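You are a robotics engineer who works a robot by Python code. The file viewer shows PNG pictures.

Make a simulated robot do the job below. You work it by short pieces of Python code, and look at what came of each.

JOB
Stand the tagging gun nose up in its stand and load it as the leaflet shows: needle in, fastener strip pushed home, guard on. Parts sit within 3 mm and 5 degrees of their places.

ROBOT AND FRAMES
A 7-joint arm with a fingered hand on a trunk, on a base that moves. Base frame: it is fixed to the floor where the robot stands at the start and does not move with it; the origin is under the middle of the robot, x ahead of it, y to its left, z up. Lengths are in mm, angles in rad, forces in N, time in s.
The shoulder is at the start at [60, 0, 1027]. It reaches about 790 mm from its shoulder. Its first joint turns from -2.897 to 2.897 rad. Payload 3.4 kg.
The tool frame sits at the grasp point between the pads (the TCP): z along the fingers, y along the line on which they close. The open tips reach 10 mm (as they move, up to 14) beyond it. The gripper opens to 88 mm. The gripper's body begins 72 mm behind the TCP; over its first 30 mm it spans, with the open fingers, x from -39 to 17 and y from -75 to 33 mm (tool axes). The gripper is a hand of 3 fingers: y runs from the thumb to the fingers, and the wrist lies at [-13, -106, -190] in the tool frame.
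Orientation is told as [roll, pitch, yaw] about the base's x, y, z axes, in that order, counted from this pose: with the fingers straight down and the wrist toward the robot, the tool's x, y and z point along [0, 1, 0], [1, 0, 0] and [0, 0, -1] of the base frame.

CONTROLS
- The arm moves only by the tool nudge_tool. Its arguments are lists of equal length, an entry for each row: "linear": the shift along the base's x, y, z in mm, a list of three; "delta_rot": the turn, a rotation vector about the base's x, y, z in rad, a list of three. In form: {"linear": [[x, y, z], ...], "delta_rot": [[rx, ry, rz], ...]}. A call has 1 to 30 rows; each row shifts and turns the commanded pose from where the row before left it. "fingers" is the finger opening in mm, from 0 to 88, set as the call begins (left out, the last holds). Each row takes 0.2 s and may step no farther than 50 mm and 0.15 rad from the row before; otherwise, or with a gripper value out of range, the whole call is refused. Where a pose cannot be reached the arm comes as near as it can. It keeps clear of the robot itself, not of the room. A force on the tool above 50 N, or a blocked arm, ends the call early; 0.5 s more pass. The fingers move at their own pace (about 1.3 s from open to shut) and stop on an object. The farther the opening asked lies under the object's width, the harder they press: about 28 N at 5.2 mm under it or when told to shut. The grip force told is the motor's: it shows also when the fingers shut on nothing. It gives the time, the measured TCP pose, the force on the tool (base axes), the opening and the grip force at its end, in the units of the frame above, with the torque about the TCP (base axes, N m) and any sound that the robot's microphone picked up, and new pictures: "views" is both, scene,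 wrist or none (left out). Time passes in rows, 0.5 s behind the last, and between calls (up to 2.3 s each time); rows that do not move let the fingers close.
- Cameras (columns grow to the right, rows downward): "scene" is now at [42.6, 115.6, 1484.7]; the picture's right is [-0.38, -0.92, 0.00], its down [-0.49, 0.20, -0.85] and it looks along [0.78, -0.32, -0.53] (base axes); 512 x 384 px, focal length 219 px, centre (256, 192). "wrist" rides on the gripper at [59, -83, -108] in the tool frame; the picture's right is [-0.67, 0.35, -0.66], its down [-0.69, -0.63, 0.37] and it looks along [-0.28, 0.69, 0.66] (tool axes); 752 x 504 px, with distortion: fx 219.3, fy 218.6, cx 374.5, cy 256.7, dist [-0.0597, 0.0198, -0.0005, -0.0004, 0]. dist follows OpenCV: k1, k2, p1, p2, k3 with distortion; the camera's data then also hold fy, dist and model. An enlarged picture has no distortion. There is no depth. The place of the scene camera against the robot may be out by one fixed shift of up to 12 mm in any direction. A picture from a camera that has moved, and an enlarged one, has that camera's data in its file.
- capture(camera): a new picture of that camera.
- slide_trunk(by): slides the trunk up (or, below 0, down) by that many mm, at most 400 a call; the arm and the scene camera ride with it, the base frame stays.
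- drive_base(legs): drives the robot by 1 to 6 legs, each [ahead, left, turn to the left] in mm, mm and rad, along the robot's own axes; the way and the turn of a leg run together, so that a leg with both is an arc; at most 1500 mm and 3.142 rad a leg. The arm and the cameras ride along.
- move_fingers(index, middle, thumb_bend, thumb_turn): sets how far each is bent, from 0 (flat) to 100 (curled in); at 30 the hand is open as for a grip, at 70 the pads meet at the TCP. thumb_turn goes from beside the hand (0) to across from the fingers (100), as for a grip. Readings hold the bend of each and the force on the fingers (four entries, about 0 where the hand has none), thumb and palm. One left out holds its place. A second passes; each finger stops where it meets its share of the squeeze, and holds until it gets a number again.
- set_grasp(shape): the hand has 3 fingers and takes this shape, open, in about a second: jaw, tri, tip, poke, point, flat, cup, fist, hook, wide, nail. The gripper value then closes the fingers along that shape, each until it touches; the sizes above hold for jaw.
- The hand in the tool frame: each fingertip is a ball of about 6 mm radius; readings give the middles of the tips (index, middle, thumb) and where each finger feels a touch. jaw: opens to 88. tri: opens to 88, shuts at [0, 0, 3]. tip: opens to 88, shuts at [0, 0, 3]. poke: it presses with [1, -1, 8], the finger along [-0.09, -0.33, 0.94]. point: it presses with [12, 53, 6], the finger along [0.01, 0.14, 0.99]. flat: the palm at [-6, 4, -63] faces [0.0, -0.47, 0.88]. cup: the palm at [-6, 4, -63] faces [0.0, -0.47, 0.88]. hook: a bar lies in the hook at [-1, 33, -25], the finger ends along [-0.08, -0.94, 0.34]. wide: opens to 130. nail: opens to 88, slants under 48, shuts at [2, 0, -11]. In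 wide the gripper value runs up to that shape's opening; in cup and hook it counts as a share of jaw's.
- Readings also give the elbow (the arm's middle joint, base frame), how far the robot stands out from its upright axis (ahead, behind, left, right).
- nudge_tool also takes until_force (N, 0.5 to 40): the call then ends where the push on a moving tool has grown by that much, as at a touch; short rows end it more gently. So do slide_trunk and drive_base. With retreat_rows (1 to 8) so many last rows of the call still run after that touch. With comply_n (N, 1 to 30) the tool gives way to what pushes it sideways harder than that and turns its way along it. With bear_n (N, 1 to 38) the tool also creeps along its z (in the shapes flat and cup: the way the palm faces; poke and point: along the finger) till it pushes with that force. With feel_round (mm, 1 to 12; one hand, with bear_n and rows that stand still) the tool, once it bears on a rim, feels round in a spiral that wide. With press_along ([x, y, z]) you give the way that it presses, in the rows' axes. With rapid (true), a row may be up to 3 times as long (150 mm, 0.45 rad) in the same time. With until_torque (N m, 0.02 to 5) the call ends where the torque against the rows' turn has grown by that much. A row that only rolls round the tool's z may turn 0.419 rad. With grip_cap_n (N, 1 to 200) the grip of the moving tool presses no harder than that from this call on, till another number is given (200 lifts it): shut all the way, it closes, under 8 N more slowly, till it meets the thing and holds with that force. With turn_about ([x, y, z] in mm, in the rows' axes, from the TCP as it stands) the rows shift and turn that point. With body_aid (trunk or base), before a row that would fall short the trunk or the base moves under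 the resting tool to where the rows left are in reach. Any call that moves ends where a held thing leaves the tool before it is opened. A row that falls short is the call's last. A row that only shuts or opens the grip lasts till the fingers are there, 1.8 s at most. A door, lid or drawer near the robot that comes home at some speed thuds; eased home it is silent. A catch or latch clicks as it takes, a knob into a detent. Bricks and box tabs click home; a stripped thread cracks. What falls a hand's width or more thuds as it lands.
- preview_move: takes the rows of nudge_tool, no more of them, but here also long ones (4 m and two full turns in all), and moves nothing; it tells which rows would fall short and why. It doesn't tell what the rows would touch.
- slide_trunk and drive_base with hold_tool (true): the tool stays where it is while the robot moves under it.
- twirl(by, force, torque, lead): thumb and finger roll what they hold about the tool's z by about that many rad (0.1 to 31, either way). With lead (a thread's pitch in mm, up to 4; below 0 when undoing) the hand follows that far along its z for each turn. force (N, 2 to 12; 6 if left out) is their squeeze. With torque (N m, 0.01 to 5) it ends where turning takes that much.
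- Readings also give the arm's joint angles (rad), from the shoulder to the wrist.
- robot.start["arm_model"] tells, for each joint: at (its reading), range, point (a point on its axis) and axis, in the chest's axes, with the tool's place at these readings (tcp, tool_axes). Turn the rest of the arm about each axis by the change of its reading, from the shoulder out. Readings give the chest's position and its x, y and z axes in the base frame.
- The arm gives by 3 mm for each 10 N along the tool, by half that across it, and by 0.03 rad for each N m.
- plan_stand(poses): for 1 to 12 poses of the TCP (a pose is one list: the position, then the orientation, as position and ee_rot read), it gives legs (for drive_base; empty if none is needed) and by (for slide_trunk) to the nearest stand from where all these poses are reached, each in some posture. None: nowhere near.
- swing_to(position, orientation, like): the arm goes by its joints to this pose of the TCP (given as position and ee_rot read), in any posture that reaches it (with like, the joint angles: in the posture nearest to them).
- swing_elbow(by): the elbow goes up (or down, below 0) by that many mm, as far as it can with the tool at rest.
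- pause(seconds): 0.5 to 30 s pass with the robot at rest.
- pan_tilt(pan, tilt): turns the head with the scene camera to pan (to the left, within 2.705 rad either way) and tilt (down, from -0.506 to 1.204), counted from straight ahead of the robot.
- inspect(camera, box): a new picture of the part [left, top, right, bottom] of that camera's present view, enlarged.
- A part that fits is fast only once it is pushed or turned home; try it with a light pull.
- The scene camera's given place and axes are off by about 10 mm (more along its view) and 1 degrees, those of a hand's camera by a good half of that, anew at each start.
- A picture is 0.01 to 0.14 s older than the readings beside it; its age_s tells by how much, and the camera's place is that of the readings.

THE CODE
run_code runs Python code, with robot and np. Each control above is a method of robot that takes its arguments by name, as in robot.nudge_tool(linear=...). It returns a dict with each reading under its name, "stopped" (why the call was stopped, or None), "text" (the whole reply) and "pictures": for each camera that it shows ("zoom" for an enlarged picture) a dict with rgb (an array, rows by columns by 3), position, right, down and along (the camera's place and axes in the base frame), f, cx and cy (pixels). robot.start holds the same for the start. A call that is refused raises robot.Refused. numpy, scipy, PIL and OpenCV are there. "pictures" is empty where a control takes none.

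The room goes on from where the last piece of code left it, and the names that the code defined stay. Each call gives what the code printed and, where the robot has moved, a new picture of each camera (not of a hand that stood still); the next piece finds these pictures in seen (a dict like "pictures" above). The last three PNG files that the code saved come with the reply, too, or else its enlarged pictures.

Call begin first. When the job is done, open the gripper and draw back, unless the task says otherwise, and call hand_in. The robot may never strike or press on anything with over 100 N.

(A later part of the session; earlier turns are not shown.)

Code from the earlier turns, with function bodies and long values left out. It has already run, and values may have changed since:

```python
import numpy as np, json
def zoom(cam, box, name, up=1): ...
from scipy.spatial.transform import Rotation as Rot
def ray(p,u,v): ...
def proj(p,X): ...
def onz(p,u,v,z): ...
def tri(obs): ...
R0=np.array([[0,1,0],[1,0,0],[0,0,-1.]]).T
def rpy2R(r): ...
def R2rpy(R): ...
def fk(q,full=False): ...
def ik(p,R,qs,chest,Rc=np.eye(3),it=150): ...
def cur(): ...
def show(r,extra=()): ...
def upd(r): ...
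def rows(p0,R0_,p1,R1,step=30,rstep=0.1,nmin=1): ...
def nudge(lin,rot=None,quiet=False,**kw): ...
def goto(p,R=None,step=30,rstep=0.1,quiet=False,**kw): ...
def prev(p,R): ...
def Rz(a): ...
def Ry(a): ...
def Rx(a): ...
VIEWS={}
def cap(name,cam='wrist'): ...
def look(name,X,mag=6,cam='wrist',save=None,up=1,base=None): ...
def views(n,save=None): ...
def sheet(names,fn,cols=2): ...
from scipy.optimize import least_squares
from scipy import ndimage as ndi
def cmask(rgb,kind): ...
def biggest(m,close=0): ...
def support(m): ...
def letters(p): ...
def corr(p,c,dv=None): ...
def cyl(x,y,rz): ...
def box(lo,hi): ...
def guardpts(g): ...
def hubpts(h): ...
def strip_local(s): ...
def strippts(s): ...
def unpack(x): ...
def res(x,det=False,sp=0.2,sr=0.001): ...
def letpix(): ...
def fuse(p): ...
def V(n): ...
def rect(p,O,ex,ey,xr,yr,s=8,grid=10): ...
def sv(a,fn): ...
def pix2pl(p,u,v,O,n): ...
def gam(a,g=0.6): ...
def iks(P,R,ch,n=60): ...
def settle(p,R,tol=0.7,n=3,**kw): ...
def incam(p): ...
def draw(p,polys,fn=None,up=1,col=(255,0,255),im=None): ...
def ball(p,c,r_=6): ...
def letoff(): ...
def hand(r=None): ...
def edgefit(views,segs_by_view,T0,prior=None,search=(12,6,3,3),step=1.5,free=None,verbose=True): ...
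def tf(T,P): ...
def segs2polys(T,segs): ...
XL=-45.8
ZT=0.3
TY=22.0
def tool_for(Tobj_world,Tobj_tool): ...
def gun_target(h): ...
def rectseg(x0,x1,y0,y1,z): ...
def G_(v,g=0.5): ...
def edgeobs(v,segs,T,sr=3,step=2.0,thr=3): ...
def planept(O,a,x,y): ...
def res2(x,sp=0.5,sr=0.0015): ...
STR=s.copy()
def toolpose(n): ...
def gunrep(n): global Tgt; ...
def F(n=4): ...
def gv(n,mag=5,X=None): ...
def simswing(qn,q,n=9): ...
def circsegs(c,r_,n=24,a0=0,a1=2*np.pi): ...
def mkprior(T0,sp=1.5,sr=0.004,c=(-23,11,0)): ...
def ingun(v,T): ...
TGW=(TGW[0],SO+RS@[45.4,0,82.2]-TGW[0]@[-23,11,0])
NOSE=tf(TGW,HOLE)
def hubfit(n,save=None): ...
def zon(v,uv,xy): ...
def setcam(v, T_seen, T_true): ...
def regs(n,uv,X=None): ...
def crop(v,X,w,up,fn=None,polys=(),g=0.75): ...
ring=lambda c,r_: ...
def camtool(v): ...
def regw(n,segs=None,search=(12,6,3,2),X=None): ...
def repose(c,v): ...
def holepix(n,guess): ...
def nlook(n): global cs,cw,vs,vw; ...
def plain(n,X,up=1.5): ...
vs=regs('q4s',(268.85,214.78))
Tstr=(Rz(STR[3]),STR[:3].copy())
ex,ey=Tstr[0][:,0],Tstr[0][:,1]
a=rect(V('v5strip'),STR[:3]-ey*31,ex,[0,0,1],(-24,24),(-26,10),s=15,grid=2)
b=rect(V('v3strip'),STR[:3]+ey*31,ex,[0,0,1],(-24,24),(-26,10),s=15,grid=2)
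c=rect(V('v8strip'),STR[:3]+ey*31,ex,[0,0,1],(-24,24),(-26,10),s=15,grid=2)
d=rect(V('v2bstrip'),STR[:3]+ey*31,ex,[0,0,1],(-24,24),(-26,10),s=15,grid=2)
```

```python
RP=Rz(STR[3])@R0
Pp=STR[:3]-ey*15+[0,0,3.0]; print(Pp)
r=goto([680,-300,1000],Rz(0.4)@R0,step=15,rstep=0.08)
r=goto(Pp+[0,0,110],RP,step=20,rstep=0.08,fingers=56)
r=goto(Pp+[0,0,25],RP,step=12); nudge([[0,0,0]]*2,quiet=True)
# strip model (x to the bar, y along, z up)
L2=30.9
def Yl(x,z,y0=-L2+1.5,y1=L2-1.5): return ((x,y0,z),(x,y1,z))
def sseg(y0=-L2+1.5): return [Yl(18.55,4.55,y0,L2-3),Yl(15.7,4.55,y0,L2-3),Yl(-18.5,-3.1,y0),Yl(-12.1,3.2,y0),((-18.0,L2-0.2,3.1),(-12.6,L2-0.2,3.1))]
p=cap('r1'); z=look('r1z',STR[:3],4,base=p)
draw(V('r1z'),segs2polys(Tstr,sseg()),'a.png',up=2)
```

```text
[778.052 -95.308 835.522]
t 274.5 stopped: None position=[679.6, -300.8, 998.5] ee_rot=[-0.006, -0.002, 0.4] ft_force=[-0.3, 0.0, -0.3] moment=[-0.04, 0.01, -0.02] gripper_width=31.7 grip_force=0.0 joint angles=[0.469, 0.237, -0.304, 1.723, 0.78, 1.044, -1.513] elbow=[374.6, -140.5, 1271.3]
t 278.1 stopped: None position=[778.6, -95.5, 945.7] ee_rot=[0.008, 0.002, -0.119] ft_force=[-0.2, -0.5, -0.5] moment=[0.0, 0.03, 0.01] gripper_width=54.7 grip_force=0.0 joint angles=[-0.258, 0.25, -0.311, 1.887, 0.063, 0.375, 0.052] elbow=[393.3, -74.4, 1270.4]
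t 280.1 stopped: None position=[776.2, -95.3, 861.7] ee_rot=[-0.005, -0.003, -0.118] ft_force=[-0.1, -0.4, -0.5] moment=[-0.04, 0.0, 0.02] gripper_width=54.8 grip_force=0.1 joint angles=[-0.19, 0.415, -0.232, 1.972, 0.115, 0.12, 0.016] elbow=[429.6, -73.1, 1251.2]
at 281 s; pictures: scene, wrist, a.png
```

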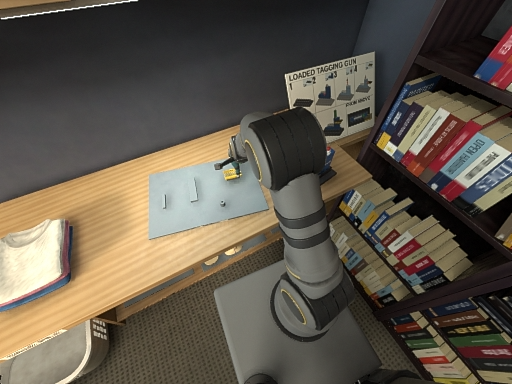

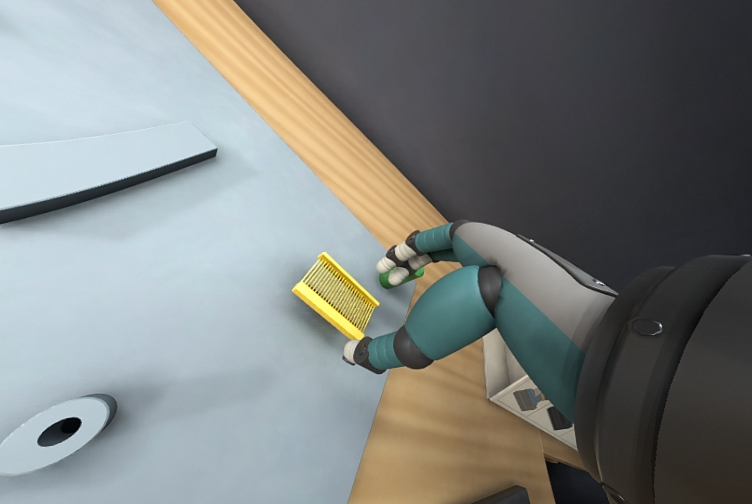

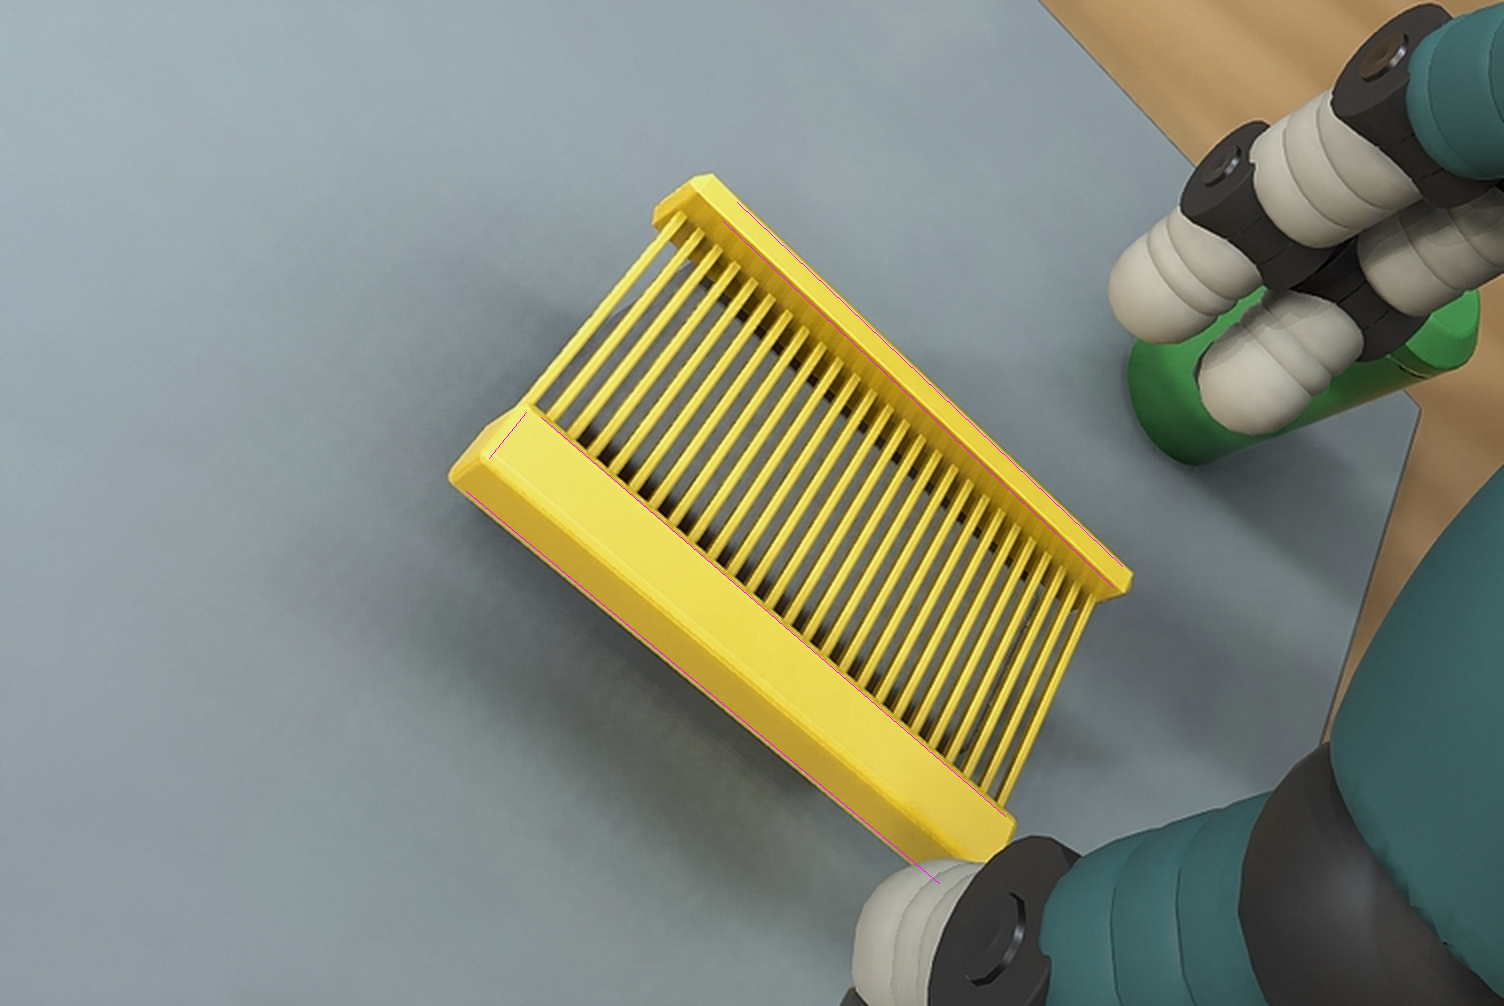

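```python
r=nudge([[0,0,10]]*2,quiet=True)
r=upd(robot.slide_trunk(by=-110,hold_tool=True)); show(r,['joint angles','elbow','chest position'])
r=goto(Pp+[0,0,12],RP,step=6,rstep=0.01,until_force=4); nudge([[0,0,0]]*2,quiet=True)
SSEG=[Yl(18.55,4.55,-20,L2-3),Yl(15.7,4.55,-20,L2-3),Yl(-18.5,-3.1,-3),Yl(-12.1,3.2,-3),((-11,29.9,0.3),(14,29.9,0.3)),((-18.6,L2,-3),(-13,L2,-3))]
def sfit(n,T0,fixrot=True,save=None,search=(10,5,3)):
    p=cap(n); z=look(n+'z',tf(T0,[0,5,0]),5,base=p); v=V(n+'z')
    pr=(lambda R,t: np.r_[(t-T0[1])/np.array([2,2,0.02]), Rot.from_matrix(R@T0[0].T).as_rotvec()/1e-4])
    T=edgefit([v],[SSEG[:5]],T0,prior=pr,search=search,step=1)
    tp,tR=toolpose(n)
    print('strip seen',T[1]-T0[1],'tool in strip frame',(tp-T[1])@T[0],'rot',Rot.from_matrix(tR@RP.T).as_rotvec())
    if save: draw(v,segs2polys(T,SSEG),save,up=2)
    return (tp-T[1])@T[0]
d=sfit('r2',Tstr,save='a.png')
```

```text
t 283.9 stopped: None position=[776.5, -96.4, 880.9] ee_rot=[-0.005, -0.003, -0.118] ft_force=[-0.2, 0.1, 0.0] moment=[-0.01, -0.02, 0.03] gripper_width=54.8 grip_force=0.1 joint angles=[-0.351, 0.18, -0.403, 1.827, 0.021, 0.503, 0.08] elbow=[373.2, -74.3, 1167.7] chest position=[235.9, -89.7, 916.4]
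t 285.8 stopped: None position=[779.7, -94.9, 846.4] ee_rot=[-0.005, -0.003, -0.118] ft_force=[0.0, 0.2, 0.0] moment=[-0.03, -0.02, 0.01] gripper_width=54.8 grip_force=0.0 joint angles=[-0.332, 0.237, -0.384, 1.876, 0.056, 0.4, 0.059] elbow=[385.6, -71.9, 1164.7]
edgefit n 189 median 0.25
strip seen [-1.087  0.576  1.777] tool in strip frame [  1.959 -15.139  12.343] rot [-0.004 -0.002  0.001]
at 286 s; pictures: scene, wrist, a.png
```

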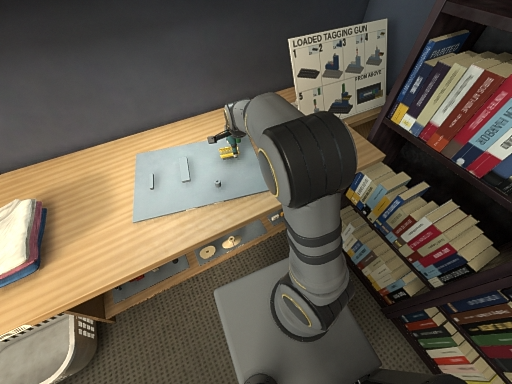

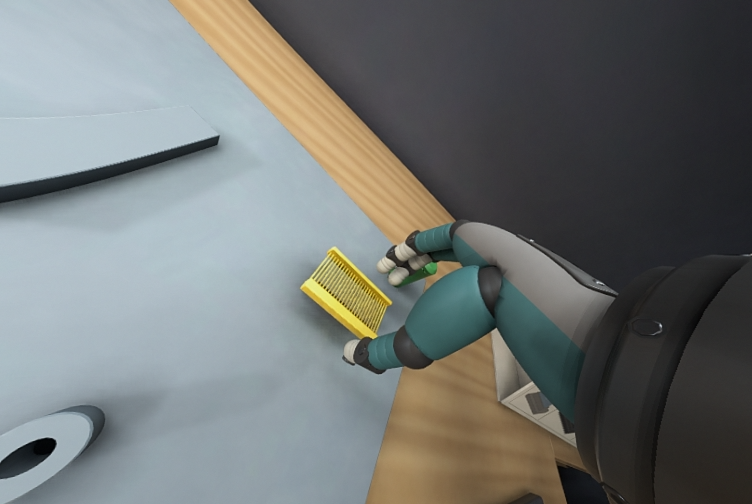

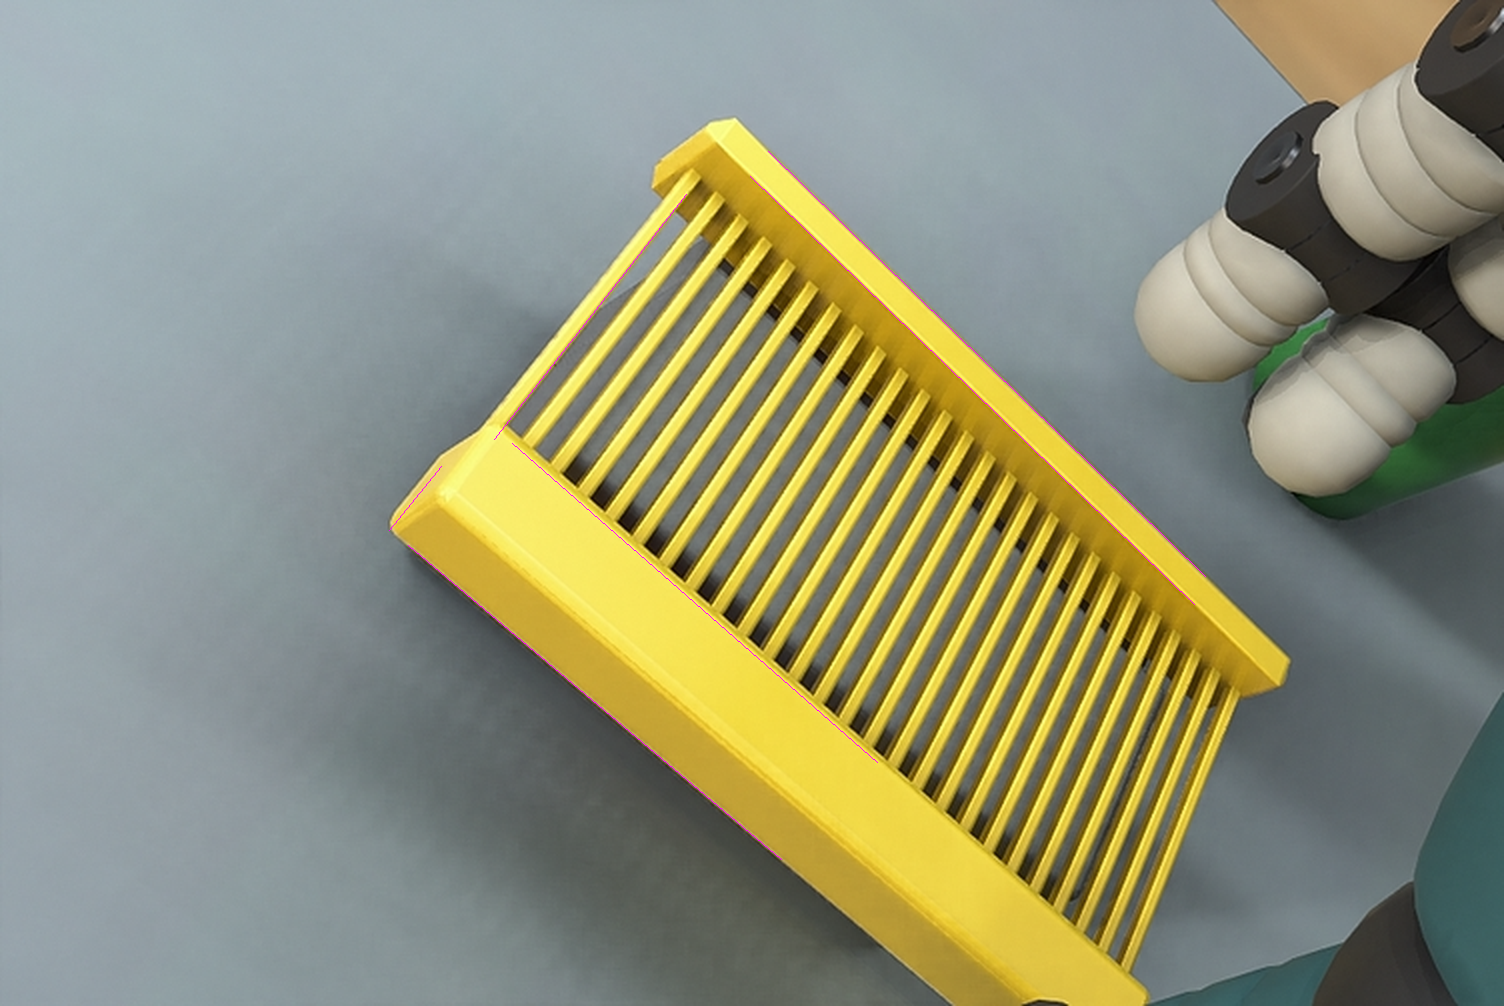

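```python
def edgefit(views,segs_by_view,T0,prior=None,search=(12,6,3,3),step=1.5,verbose=True,sig=1.0,thr=5):
    R,t=T0; R=R.copy(); t=np.array(t,float)
    for sr in search:
        obs=[]
        for v,segs in zip(views,segs_by_view):
            o=edgeobs(v,segs,(R,t),sr,step,thr)
            obs.append((np.array([np.array(segs[i][0])*(1-f_)+np.array(segs[i][1])*f_ for i,f_,_,_ in o]),np.array([x[2] for x in o]),np.array([x[3] for x in o])))
        cen=np.vstack([o[0] for o in obs if len(o[0])]).mean(0)
        def mk(x):
            Rn=Rot.from_rotvec(x[3:]).as_matrix()@R; return Rn, t+R@cen-Rn@cen+x[:3]
        def e(x):
            Rn,tn=mk(x); return np.concatenate([((proj(v,P@Rn.T+tn)-U)*N).sum(1) for v,(P,N,U) in zip(views,obs) if len(P)])
        x=np.zeros(6); w=np.ones_like(e(x)); fs=max(0.8,sr/4)
        for it in range(5):
            f=lambda x: np.r_[e(x)*w/sig,prior(*mk(x)) if prior is not None else []]
            x=least_squares(f,x,x_scale=[1,1,1,.02,.02,.02]).x; w=1/np.sqrt(1+(e(x)/fs)**2)
        ee=e(x); R,t=mk(x)
    if verbose: print('edgefit n',len(ee),'median',np.median(np.abs(ee)).round(2))
    return R,t
def inobj(v,T): return ingun(v,T)
# filament centres along y, seen on the plane z=0
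def filprof(v,T,x0=-6,x1=8):
    a=rect(inobj(v,T),[0,0,0],[0,1,0],[1,0,0],(-33,33),(x0,x1),s=20,grid=0).astype(float)
    yel=((a[...,0]+a[...,1])/2-a[...,2])/(a.sum(2)+20); pr=yel.mean(0); ys=-33+(np.arange(len(pr))+.5)/20
    th=(np.percentile(pr,85)+np.percentile(pr,15))/2; l,n=ndi.label(pr>th)
    c=np.array([ys[l==i].mean() for i in range(1,n+1) if (l==i).sum()>8]); w=np.array([(l==i).sum()/20 for i in range(1,n+1) if (l==i).sum()>8])
    return c,w
for n in ['v1strip','v4strip','v5strip','v6strip','r1z','r2z']:
    c,w=filprof(V(n),Tstr); print(n,len(c),c[0].round(2),c[-1].round(2),np.median(np.diff(c)).round(3),(c[-1]-c[0]).round(2),np.median(w))
ims=[rect(inobj(V(n),Tstr),[0,0,4.55],[1,0,0],[0,1,0],(10,24),(18,36),s=26,grid=1) for n in ['r1z','r2z','v3strip','v6strip']]
sv(np.hstack(ims),'a.png')
ims=[rect(inobj(V(n),Tstr),[15.7,0,0],[0,-1,0],[0,0,1],(-35,-17),(-7,7),s=26,grid=1) for n in ['r1z','r2z','v6strip']]
sv(np.hstack(ims),'b.png')
```

```text
v1strip 26 -30.3 30.08 2.4 60.38 1.6
v4strip 26 -30.0 30.28 2.425 60.28 1.35
v5strip 26 -29.95 30.25 2.4 60.2 1.15
v6strip 26 -30.1 30.22 2.425 60.32 1.25
r1z 26 -30.1 30.58 2.425 60.68 1.55
r2z 26 -30.1 30.38 2.425 60.47 1.475
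at 286 s; pictures: a.png, b.png
```

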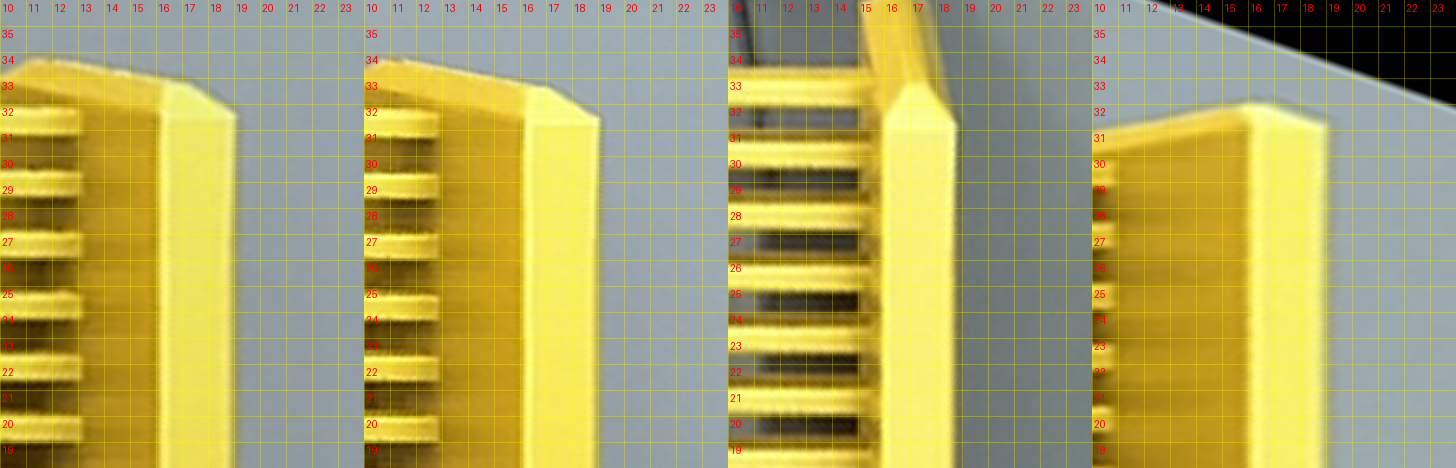

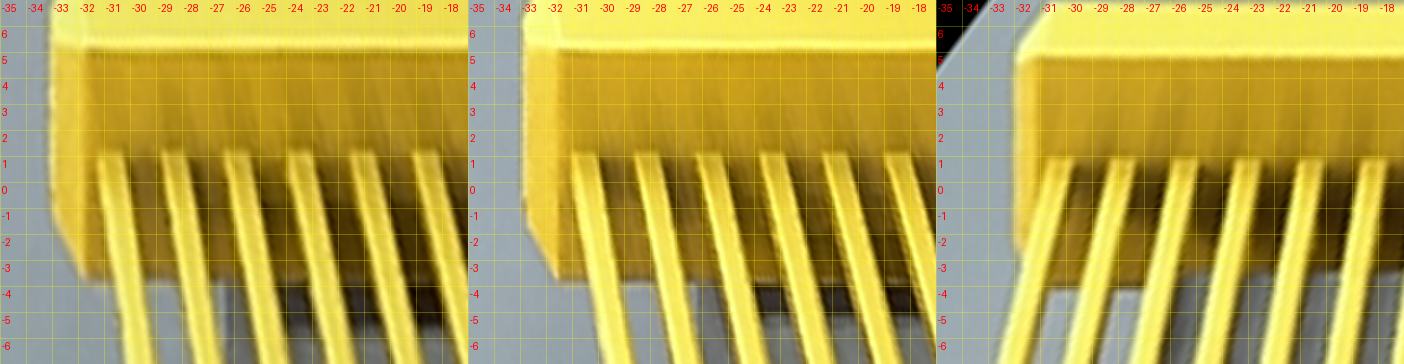

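```python
Tstr=(Rz(STR[3]),STR[:3]+[0,0,0.3])
SSEG=[Yl(18.7,4.45,-20,L2-2),Yl(15.8,4.45,-20,L2-2),Yl(-18.35,-3.3,-3),Yl(-11.9,2.9,-3),((-11,30.7,-0.5),(13,30.7,-0.5))]
d=sfit('r3',Tstr)
mv=Tstr[0]@(np.array([0,-15,3.2])-d)
r=nudge([mv/4]*4,until_force=3); r=nudge([[0,0,0]]*2,fingers=48,quiet=True)
for i in range(4):
    d=sfit('r4',Tstr,save='a.png'); e=np.array([0,-15,3.2])-d
    if abs(e[0])<0.7 and abs(e[1])<1.5 and abs(e[2])<0.5: break
    nudge([Tstr[0]@e*0.8,[0,0,0]],quiet=True)
hand(); print(cur()[0])
```

```text
edgefit n 184 median 0.26
strip seen [0.106 0.275 0.003] tool in strip frame [  0.739 -14.982  13.817] rot [-0.004 -0.002  0.001]
t 287.5 stopped: None position=[777.3, -95.1, 836.0] ee_rot=[-0.005, -0.003, -0.118] ft_force=[-0.4, 0.1, -0.3] moment=[0.01, 0.0, 0.0] gripper_width=54.8 grip_force=0.0
edgefit n 184 median 0.25
strip seen [-1.3   -0.228  0.003] tool in strip frame [  0.518 -14.806   3.518] rot [-0.004 -0.002  0.001]
  tips [[8.0, 30.3, 2.6], [-6.4, 28.3, 3.1], [1.2, -30.3, 2.6]] forces [0.1, 0.1, 0.1, 0.0, 0.0, 0.0] bend [48.0, 49.0, 49.0, 100.0]
[777.2 -95.2 836. ]
at 288 s; pictures: scene, wrist, a.png
```

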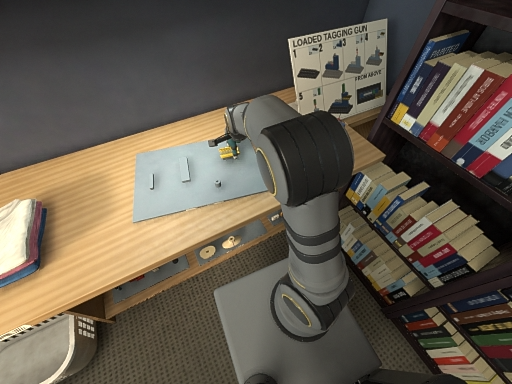

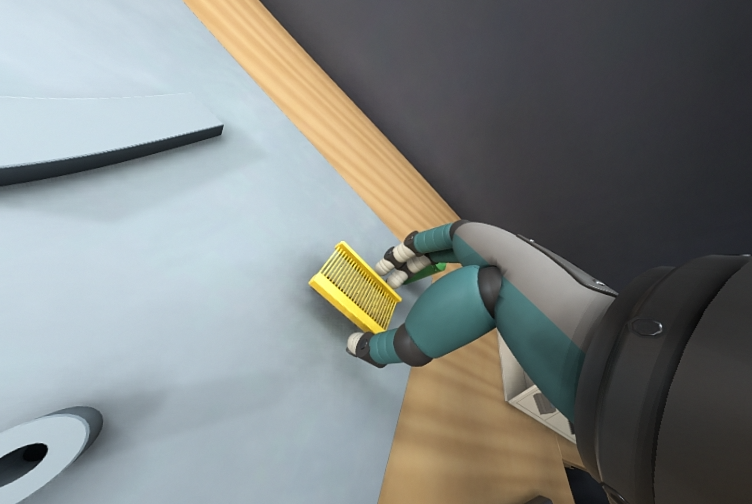

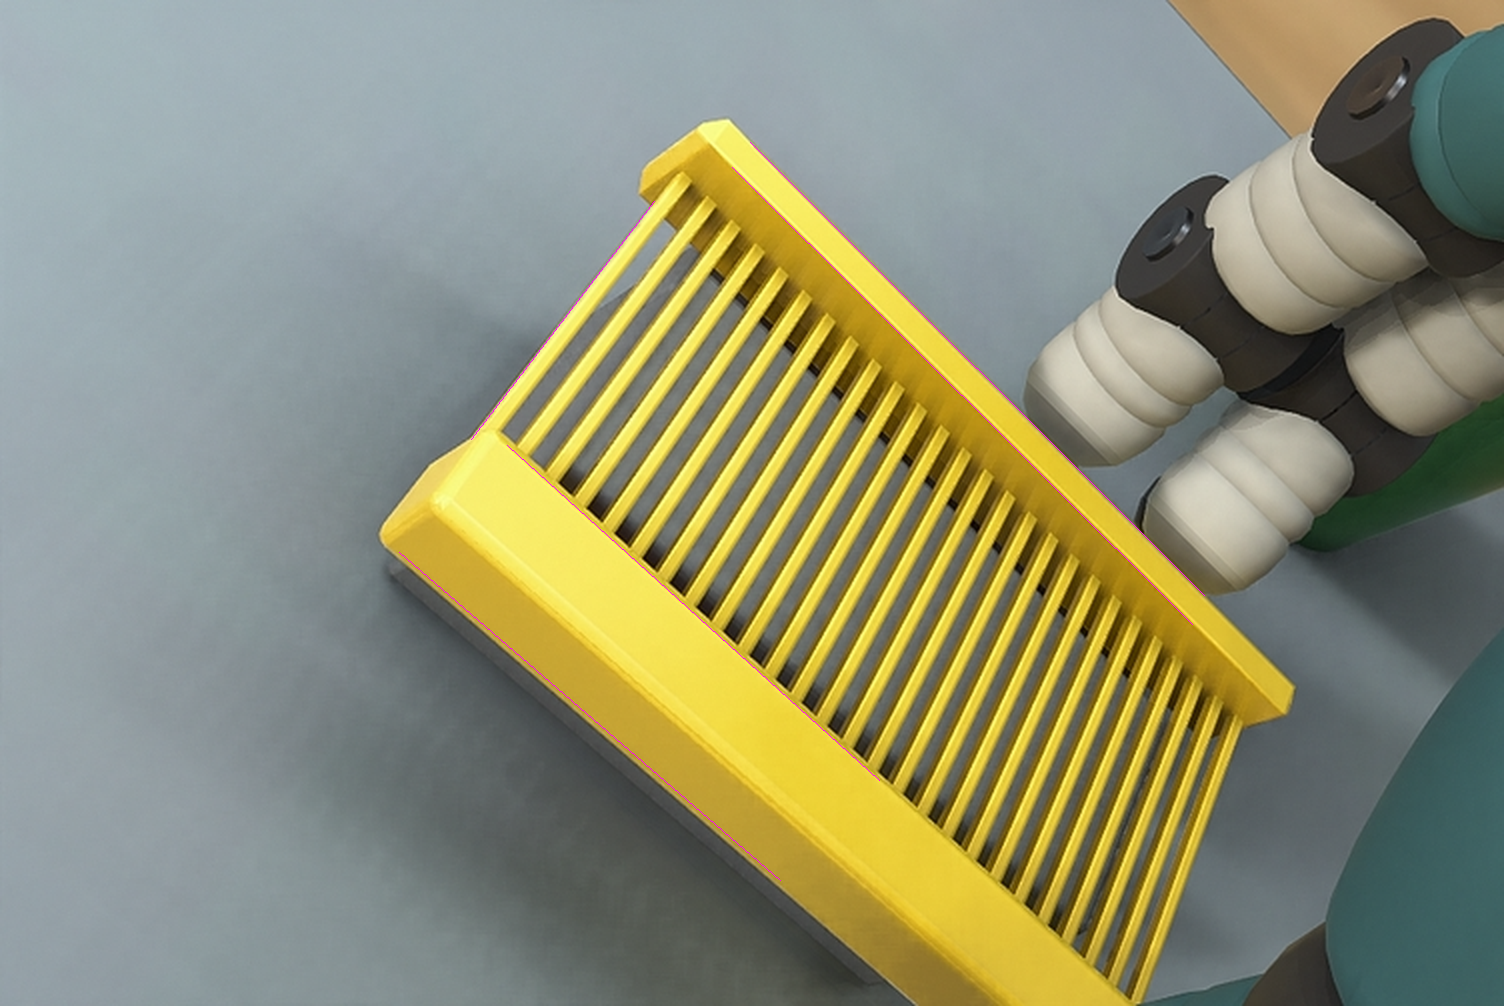

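```python
SBOX=[290,228,440,329]
def szoom(n):
    z=robot.inspect(camera='wrist',box=SBOX)['pictures']['zoom']; z['tool']=cur(); z['cam']='wrist'; VIEWS[n]=z; return incam(z)
ref=szoom('sref')
r=nudge([[0,0,0]]*3,fingers=42,quiet=True)
r=nudge([[0,0,0]]*8,fingers=0,grip_cap_n=7.5); hand(); print(r.get('mean force'))
g1=szoom('sg1')
sheet(['sref','sg1'],'a.png')
```

```text
t 291.4 stopped: None position=[777.2, -95.2, 836.0] ee_rot=[-0.005, -0.003, -0.118] ft_force=[-0.1, 0.3, 0.5] moment=[-0.01, -0.01, 0.0] gripper_width=32.2 grip_force=7.5
   >> touch: [[6.1, 17.5, 2.9], [-7.0, 17.9, 3.6], [0.4, -18.6, 2.5]]
  tips [[7.0, 22.1, 3.4], [-6.8, 21.9, 3.6], [-0.9, -23.1, 1.9]] forces [3.5, 3.8, 0.1, 0.0, 7.5, 0.0] bend [55.0, 55.0, 55.0, 100.0]
   touch [[6.1, 17.5, 2.9], [-7.0, 17.9, 3.6], [0.4, -18.6, 2.5]]
[-0.06, 0.02, 0.11]
at 291 s; pictures: scene, wrist, a.png
```

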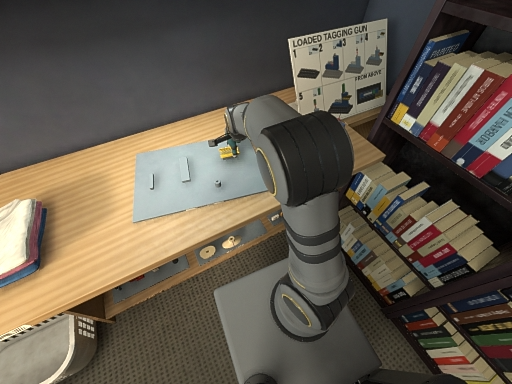

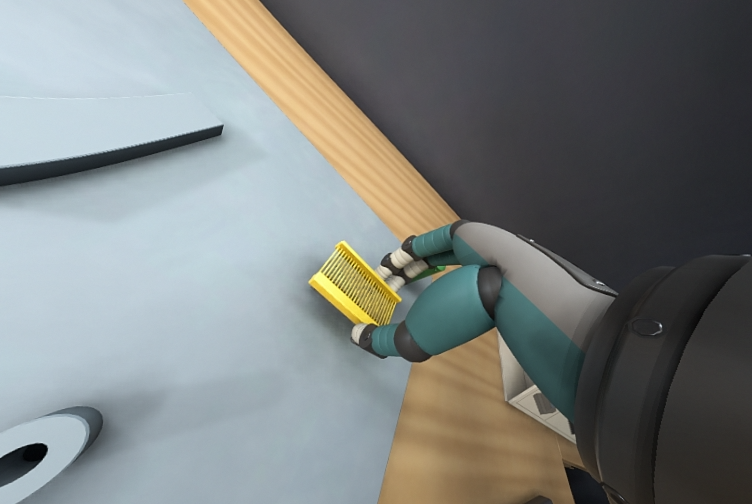

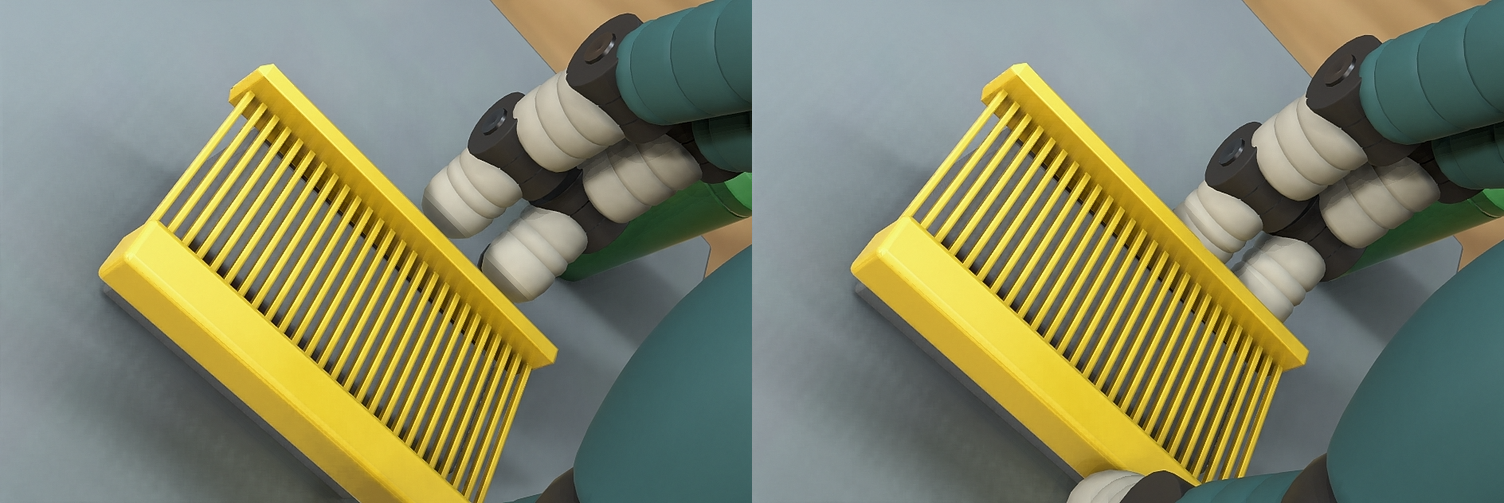

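```python
Rst=RP.T@Tstr[0]  # nominal strip axes in tool
tp,tR=toolpose('r4'); R_=tR.T@Tstr[0]; Tt0=(R_,-R_@d); print(Tt0)
FULL=[Yl(18.7,4.45,-29,L2-1),Yl(15.8,4.45,-29,L2-1),Yl(-18.45,-3.5,0),Yl(-11.9,2.9,-8),((-11,30.7,-0.5),(11,30.7,-0.5)),((-18,30.9,-3.3),(-13,30.9,-3.3)),((16,-30.9,4.45),(18.5,-30.9,4.45)),((-5,-30.7,0.5),(13,-30.7,0.5)),((18,32.0,3.4),(16.8,32.0,3.4)),((16.8,32.1,3),(16.8,32.1,-3))]
# self-calibrate the segments on the reference picture
MOD=[]
for sg in FULL:
    o=edgeobs(ref,[sg],Tt0,sr=5,step=0.5,thr=8)
    A,B=np.array(sg[0],float),np.array(sg[1],float)
    if len(o)<2: print('skip',sg); continue
    offs=[];fr=[]
    vo=inobj(ref,Tt0); u=(B-A)/np.linalg.norm(B-A); los=(A+B)/2-vo['position']; nrm=np.cross(u,los); nrm/=np.linalg.norm(nrm)
    for _,f_,nv,uv in o:
        M=A+(B-A)*f_; pn=np.cross(u,nrm); X=pix2pl(vo,*uv,M,pn); offs.append((X-M)@nrm); fr.append(f_)
    offs=np.array(offs); fr=np.array(fr); m=np.abs(offs-np.median(offs))<0.15
    k=np.polyfit(fr[m],offs[m],1) if np.linalg.norm(B-A)>10 else [0,np.median(offs)]
    print(sg,len(o),m.mean().round(2),np.round([k[1],k[0]+k[1]],2))
    MOD.append((A+nrm*k[1],B+nrm*(k[0]+k[1])))
def strack(v,T0,search=(10,5,3,2)):
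    T=edgefit([v],[MOD],T0,prior=lambda R,t: np.r_[(t-T0[1])/3,Rot.from_matrix(R@T0[0].T).as_rotvec()/0.05],search=search,step=0.7,thr=8)
    print(' strip in hand: shift',Tt0[0].T@(T[1]-Tt0[1]),'rot',Rot.from_matrix(Tt0[0].T@T[0]).as_rotvec()); return T
Tt=strack(ref,Tt0); Tt=strack(g1,Tt)
r=nudge([[0,0,0]]*3,fingers=0,grip_cap_n=13); hand()
Tt=strack(szoom('sg2'),Tt)
r=nudge([[0,0,3]]*10,until_force=4); hand()
v=szoom('sg3'); Tt=strack(v,Tt); draw(v,segs2polys(Tt,MOD),'a.png',up=1.5)
```

```text
(array([[-0.001,  1.   , -0.004],
       [ 1.   ,  0.001,  0.003],
       [ 0.003, -0.004, -1.   ]]), array([14.821, -0.512,  3.455]))
((18.7, -29, 4.45), (18.7, 29.9, 4.45)) 117 1.0 [0.03 0.  ]
((15.8, -29, 4.45), (15.8, 29.9, 4.45)) 117 1.0 [-0.   -0.07]
((-18.45, 0, -3.5), (-18.45, 29.4, -3.5)) 58 1.0 [0.13 0.11]
((-11.9, -8, 2.9), (-11.9, 29.4, 2.9)) 74 0.7 [-0.32 -0.37]
((-11, 30.7, -0.5), (11, 30.7, -0.5)) 44 1.0 [ 0.05 -0.03]
((-18, 30.9, -3.3), (-13, 30.9, -3.3)) 10 1.0 [0.3 0.3]
((16, -30.9, 4.45), (18.5, -30.9, 4.45)) 5 1.0 [-0.04 -0.04]
((-5, -30.7, 0.5), (13, -30.7, 0.5)) 36 1.0 [0.38 0.3 ]
((18, 32.0, 3.4), (16.8, 32.0, 3.4)) 2 1.0 [-0.24 -0.24]
((16.8, 32.1, 3), (16.8, 32.1, -3)) 12 1.0 [-0.24 -0.24]
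edgefit n 339 median 0.2
 strip in hand: shift [ 0.904 -0.155 -1.184] rot [ 0.01  -0.018  0.009]
edgefit n 339 median 0.24
 strip in hand: shift [ 0.834  0.019 -1.019] rot [ 0.012 -0.006 -0.   ]
t 292.1 stopped: None position=[777.2, -95.1, 836.0] ee_rot=[-0.005, -0.003, -0.118] ft_force=[-0.6, 0.3, 0.4] moment=[0.01, 0.02, 0.03] gripper_width=30.9 grip_force=13.4
   >> touch: [[6.4, 18.1, 3.2], [-8.0, 18.3, 2.9], [0.1, -19.4, 3.4]]
  tips [[7.0, 22.1, 3.4], [-7.4, 22.4, 3.2], [-0.8, -22.4, 3.6]] forces [6.3, 6.2, 0.0, 0.0, 12.6, 0.0] bend [55.0, 56.0, 56.0, 100.0]
   touch [[6.4, 18.1, 3.2], [-8.0, 18.3, 2.9], [0.1, -19.4, 3.4]]
edgefit n 338 median 0.25
 strip in hand: shift [ 0.696 -0.253 -1.097] rot [ 0.008 -0.014 -0.004]
t 294.6 stopped: None position=[778.1, -94.8, 867.4] ee_rot=[-0.002, 0.004, -0.119] ft_force=[-0.4, -0.3, 0.8] moment=[-0.01, 0.01, -0.01] gripper_width=30.7 grip_force=13.1
   >> touch: [[7.0, 17.5, 3.3], [-8.2, 17.6, 3.1], [-0.8, -19.4, 2.7]]
  tips [[7.0, 22.1, 3.4], [-7.4, 22.4, 3.2], [-0.9, -23.0, 3.6]] forces [6.1, 7.2, 0.0, 0.1, 13.3, 0.0] bend [55.0, 56.0, 57.0, 100.0]
   touch [[7.0, 17.5, 3.3], [-8.2, 17.6, 3.1], [-0.8, -19.4, 2.7]]
edgefit n 339 median 0.24
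 strip in hand: shift [ 0.515 -0.685 -1.221] rot [ 0.001 -0.016  0.014]
at 295 s; pictures: scene, wrist, a.png
```

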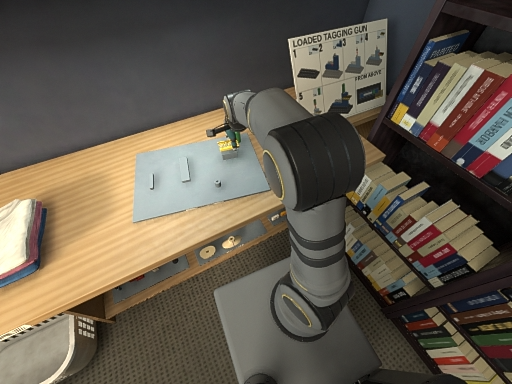

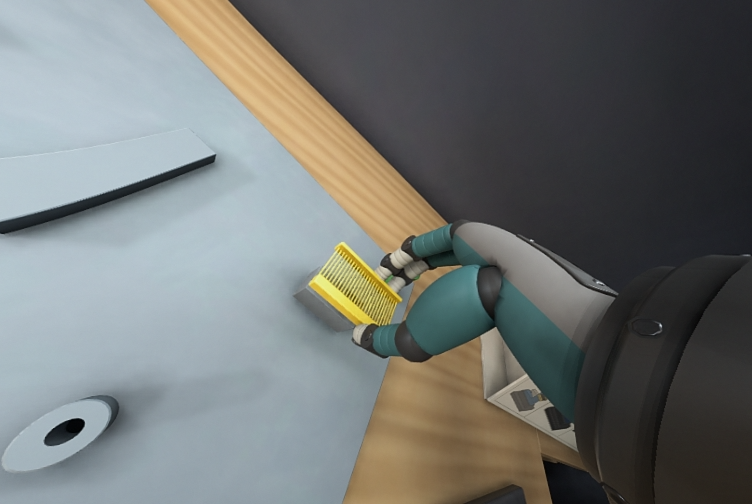

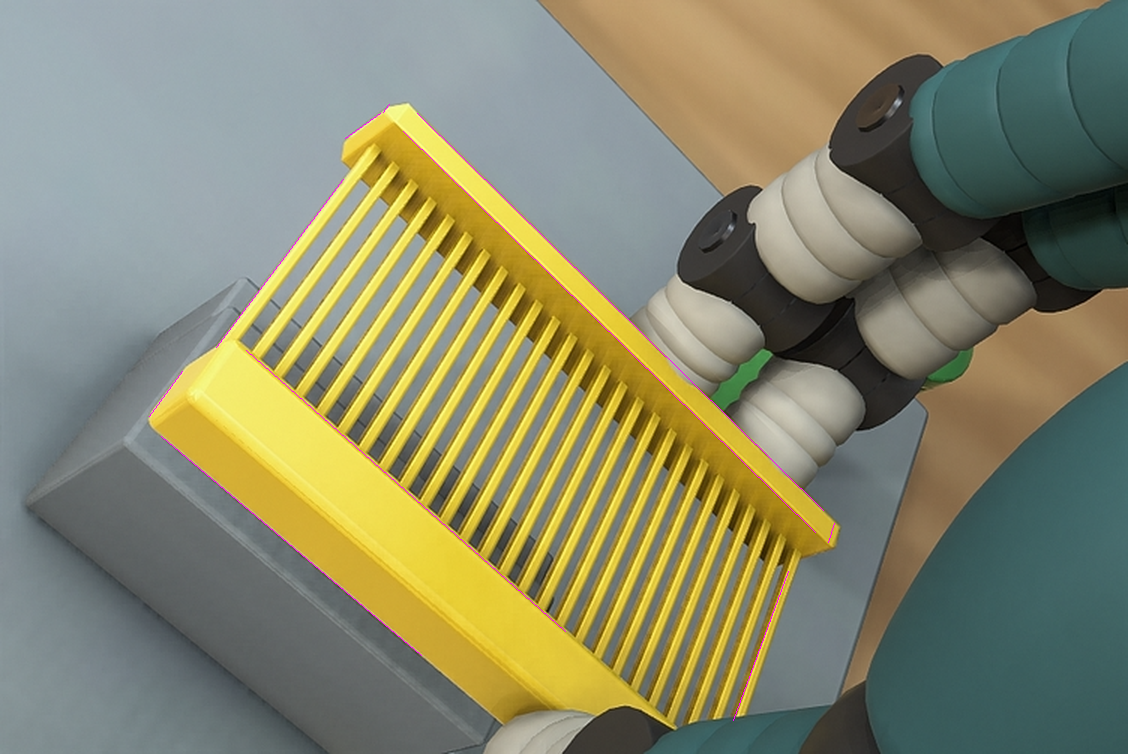

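```python
MODALL=list(MOD); MOD=[MODALL[i] for i in (0,1,2,4,5,6,8,9)]+[MODALL[6]]*4
for n in ['sref','sg1','sg2','sg3']:
    Tt=strack(incam(VIEWS[n]),Tt0,search=(6,3,2,2))
# strip's place in the gun frame: strip x -> gun y, strip y -> -gun x
Rsg=np.c_[[0,1,0],[-1,0,0],[0,0,1.]]
YC,ZC=7.15,-15.7
LEAD=np.array([17.25,32.1,0.])
def strip_target(gap,T=None):
    T=TGW if T is None else T
    R=T[0]@Rsg; return (R,tf(T,[gap,YC,ZC])-R@LEAD)
Pt,Rt=tool_for(strip_target(15),Tt); print(Pt,R2rpy(Rt))
r=goto([770,-110,1000],RP,step=15)
prev(Pt+[0,0,90],Rt)
r=goto(Pt+[0,0,90],Rt,step=15,rstep=0.05)
prev(Pt,Rt)
r=upd(robot.pan_tilt(pan=-0.7,tilt=0.85))
```

```text
edgefit n 273 median 0.0
 strip in hand: shift [-0.02   0.014  0.026] rot [0. 0. 0.]
edgefit n 273 median 0.01
 strip in hand: shift [-0.006  0.161  0.063] rot [ 0.002  0.009 -0.009]
edgefit n 273 median 0.01
 strip in hand: shift [-0.2   -0.083  0.074] rot [-0.002  0.004 -0.012]
edgefit n 273 median 0.01
 strip in hand: shift [-0.414 -0.484  0.039] rot [-0.007  0.006  0.006]
[ 672.124 -488.668  903.075] [ 0.003 -0.009  0.256]
t 296.8 stopped: None position=[768.3, -110.6, 998.9] ee_rot=[0.008, 0.001, -0.118] ft_force=[-0.1, -0.5, -0.4] moment=[0.0, 0.0, 0.02] gripper_width=30.3 grip_force=12.8 joint angles=[-0.309, 0.091, -0.398, 1.548, 0.021, 0.866, 0.037] elbow=[355.8, -88.7, 1173.9]
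   >> touch: [[7.1, 18.4, 2.7], [-7.6, 17.9, 2.7], [-1.4, -19.1, 3.6]]
would fall short: row 9 (row 9: the arm is stretched; short by 8.0 mm and 0.0 rad; the last pose is in reach with the trunk moved by 150.0 mm; with body_aid the robot looks for a place from which the rows are in reach)
fingertips at the last pose, as now bent (base frame): [[693.0, -475.0, 991.0], [697.0, -490.0, 991.0], [651.0, -494.0, 991.0]]
t 302.7 stopped: None position=[672.7, -482.4, 992.4] ee_rot=[-0.003, -0.012, 0.243] ft_force=[-0.7, 0.4, -0.4] moment=[-0.04, 0.01, -0.02] gripper_width=30.1 grip_force=13.2 joint angles=[0.916, 0.951, -0.506, 0.288, 1.072, 1.7, -1.145] elbow=[420.2, -282.2, 1042.9]
   >> touch: [[7.7, 17.7, 3.0], [-7.3, 17.6, 3.3], [-1.4, -18.5, 3.0]]
   >> out of reach, approached as far as the arm can: row 27 (row 27: the arm is stretched; short by 8.0 mm and 0.0 rad)
every row is in reach
fingertips at the last pose, as now bent (base frame): [[691.0, -474.0, 902.0], [696.0, -488.0, 901.0], [651.0, -493.0, 901.0]]
at 304 s; pictures: scene, wrist
```

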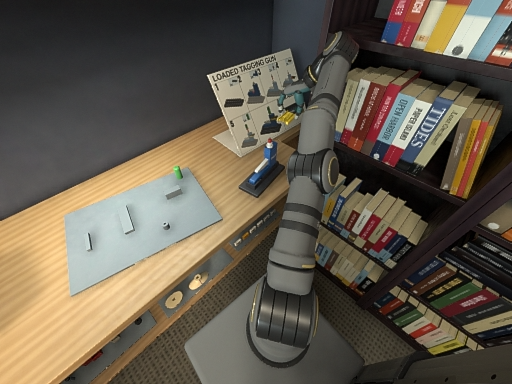

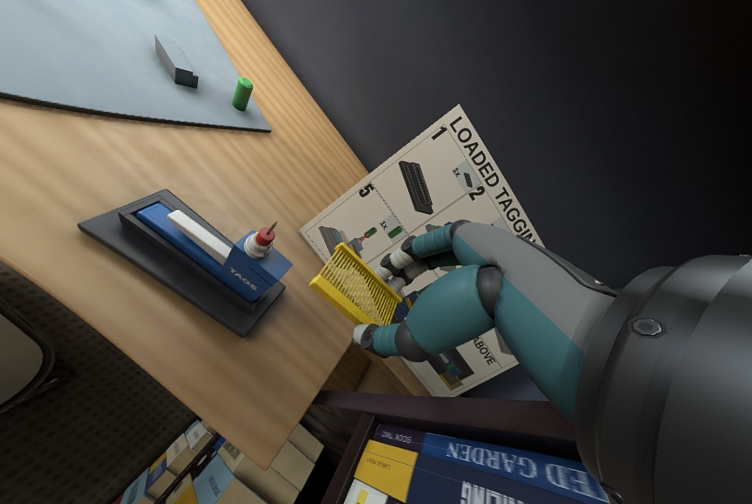

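```python
r=goto(Pt+[0,0,30],Rt,step=8,rstep=0.01,until_force=4)
r=goto(Pt,Rt,step=6,rstep=0.01,until_force=4); nudge([[0,0,0]]*2,quiet=True)
GSEG=[((XL,0,ZT),(0,0,ZT)),((0,0,ZT),(0,TY,ZT)),((XL,0,ZT),(XL,TY,ZT)),((-12,TY,ZT),(0,TY,ZT)),((0,0,ZT),(0,0,-13)),((-0.2,0,-24),(-0.2,0,-65)),((-25,0,-14.35),(-1,0,-14.35))]
p=cap('t1'); z=look('t1z',tf(TGW,[0,5,-15]),4,base=p)
v=szoom('t1s'); Tt=strack(v,Tt,search=(8,4,2,2))
draw(G_(V('t1z'),0.7),segs2polys(TGW,GSEG),'a.png',up=2)
z=look('t1c',tf(TGW,[10,0,-15]),6,cam='scene',save='b.png',up=2)
```

```text
t 307.6 stopped: None position=[671.4, -485.9, 933.5] ee_rot=[0.005, -0.011, 0.258] ft_force=[-0.2, -0.2, 0.1] moment=[0.02, -0.05, 0.03] gripper_width=29.8 grip_force=13.3 joint angles=[0.796, 0.826, -0.515, 0.747, 1.018, 1.52, -1.391] elbow=[431.1, -252.0, 1072.1]
   >> touch: [[7.5, 18.6, 3.3], [-7.0, 18.2, 3.6], [0.3, -18.6, 2.7]]
t 309.3 stopped: None position=[671.7, -489.5, 904.5] ee_rot=[0.006, -0.01, 0.259] ft_force=[0.4, 0.4, -1.1] moment=[-0.02, -0.01, 0.0] gripper_width=29.8 grip_force=12.4 joint angles=[0.784, 0.827, -0.503, 0.843, 1.016, 1.454, -1.459] elbow=[437.0, -250.3, 1071.0]
   >> touch: [[7.1, 17.7, 3.0], [-7.6, 17.8, 4.5], [0.6, -19.1, 2.9]]
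edgefit n 273 median 0.25
 strip in hand: shift [-0.411 -0.097  0.215] rot [ 0.006  0.012 -0.005]
at 310 s; pictures: scene, wrist, a.png, b.png
```

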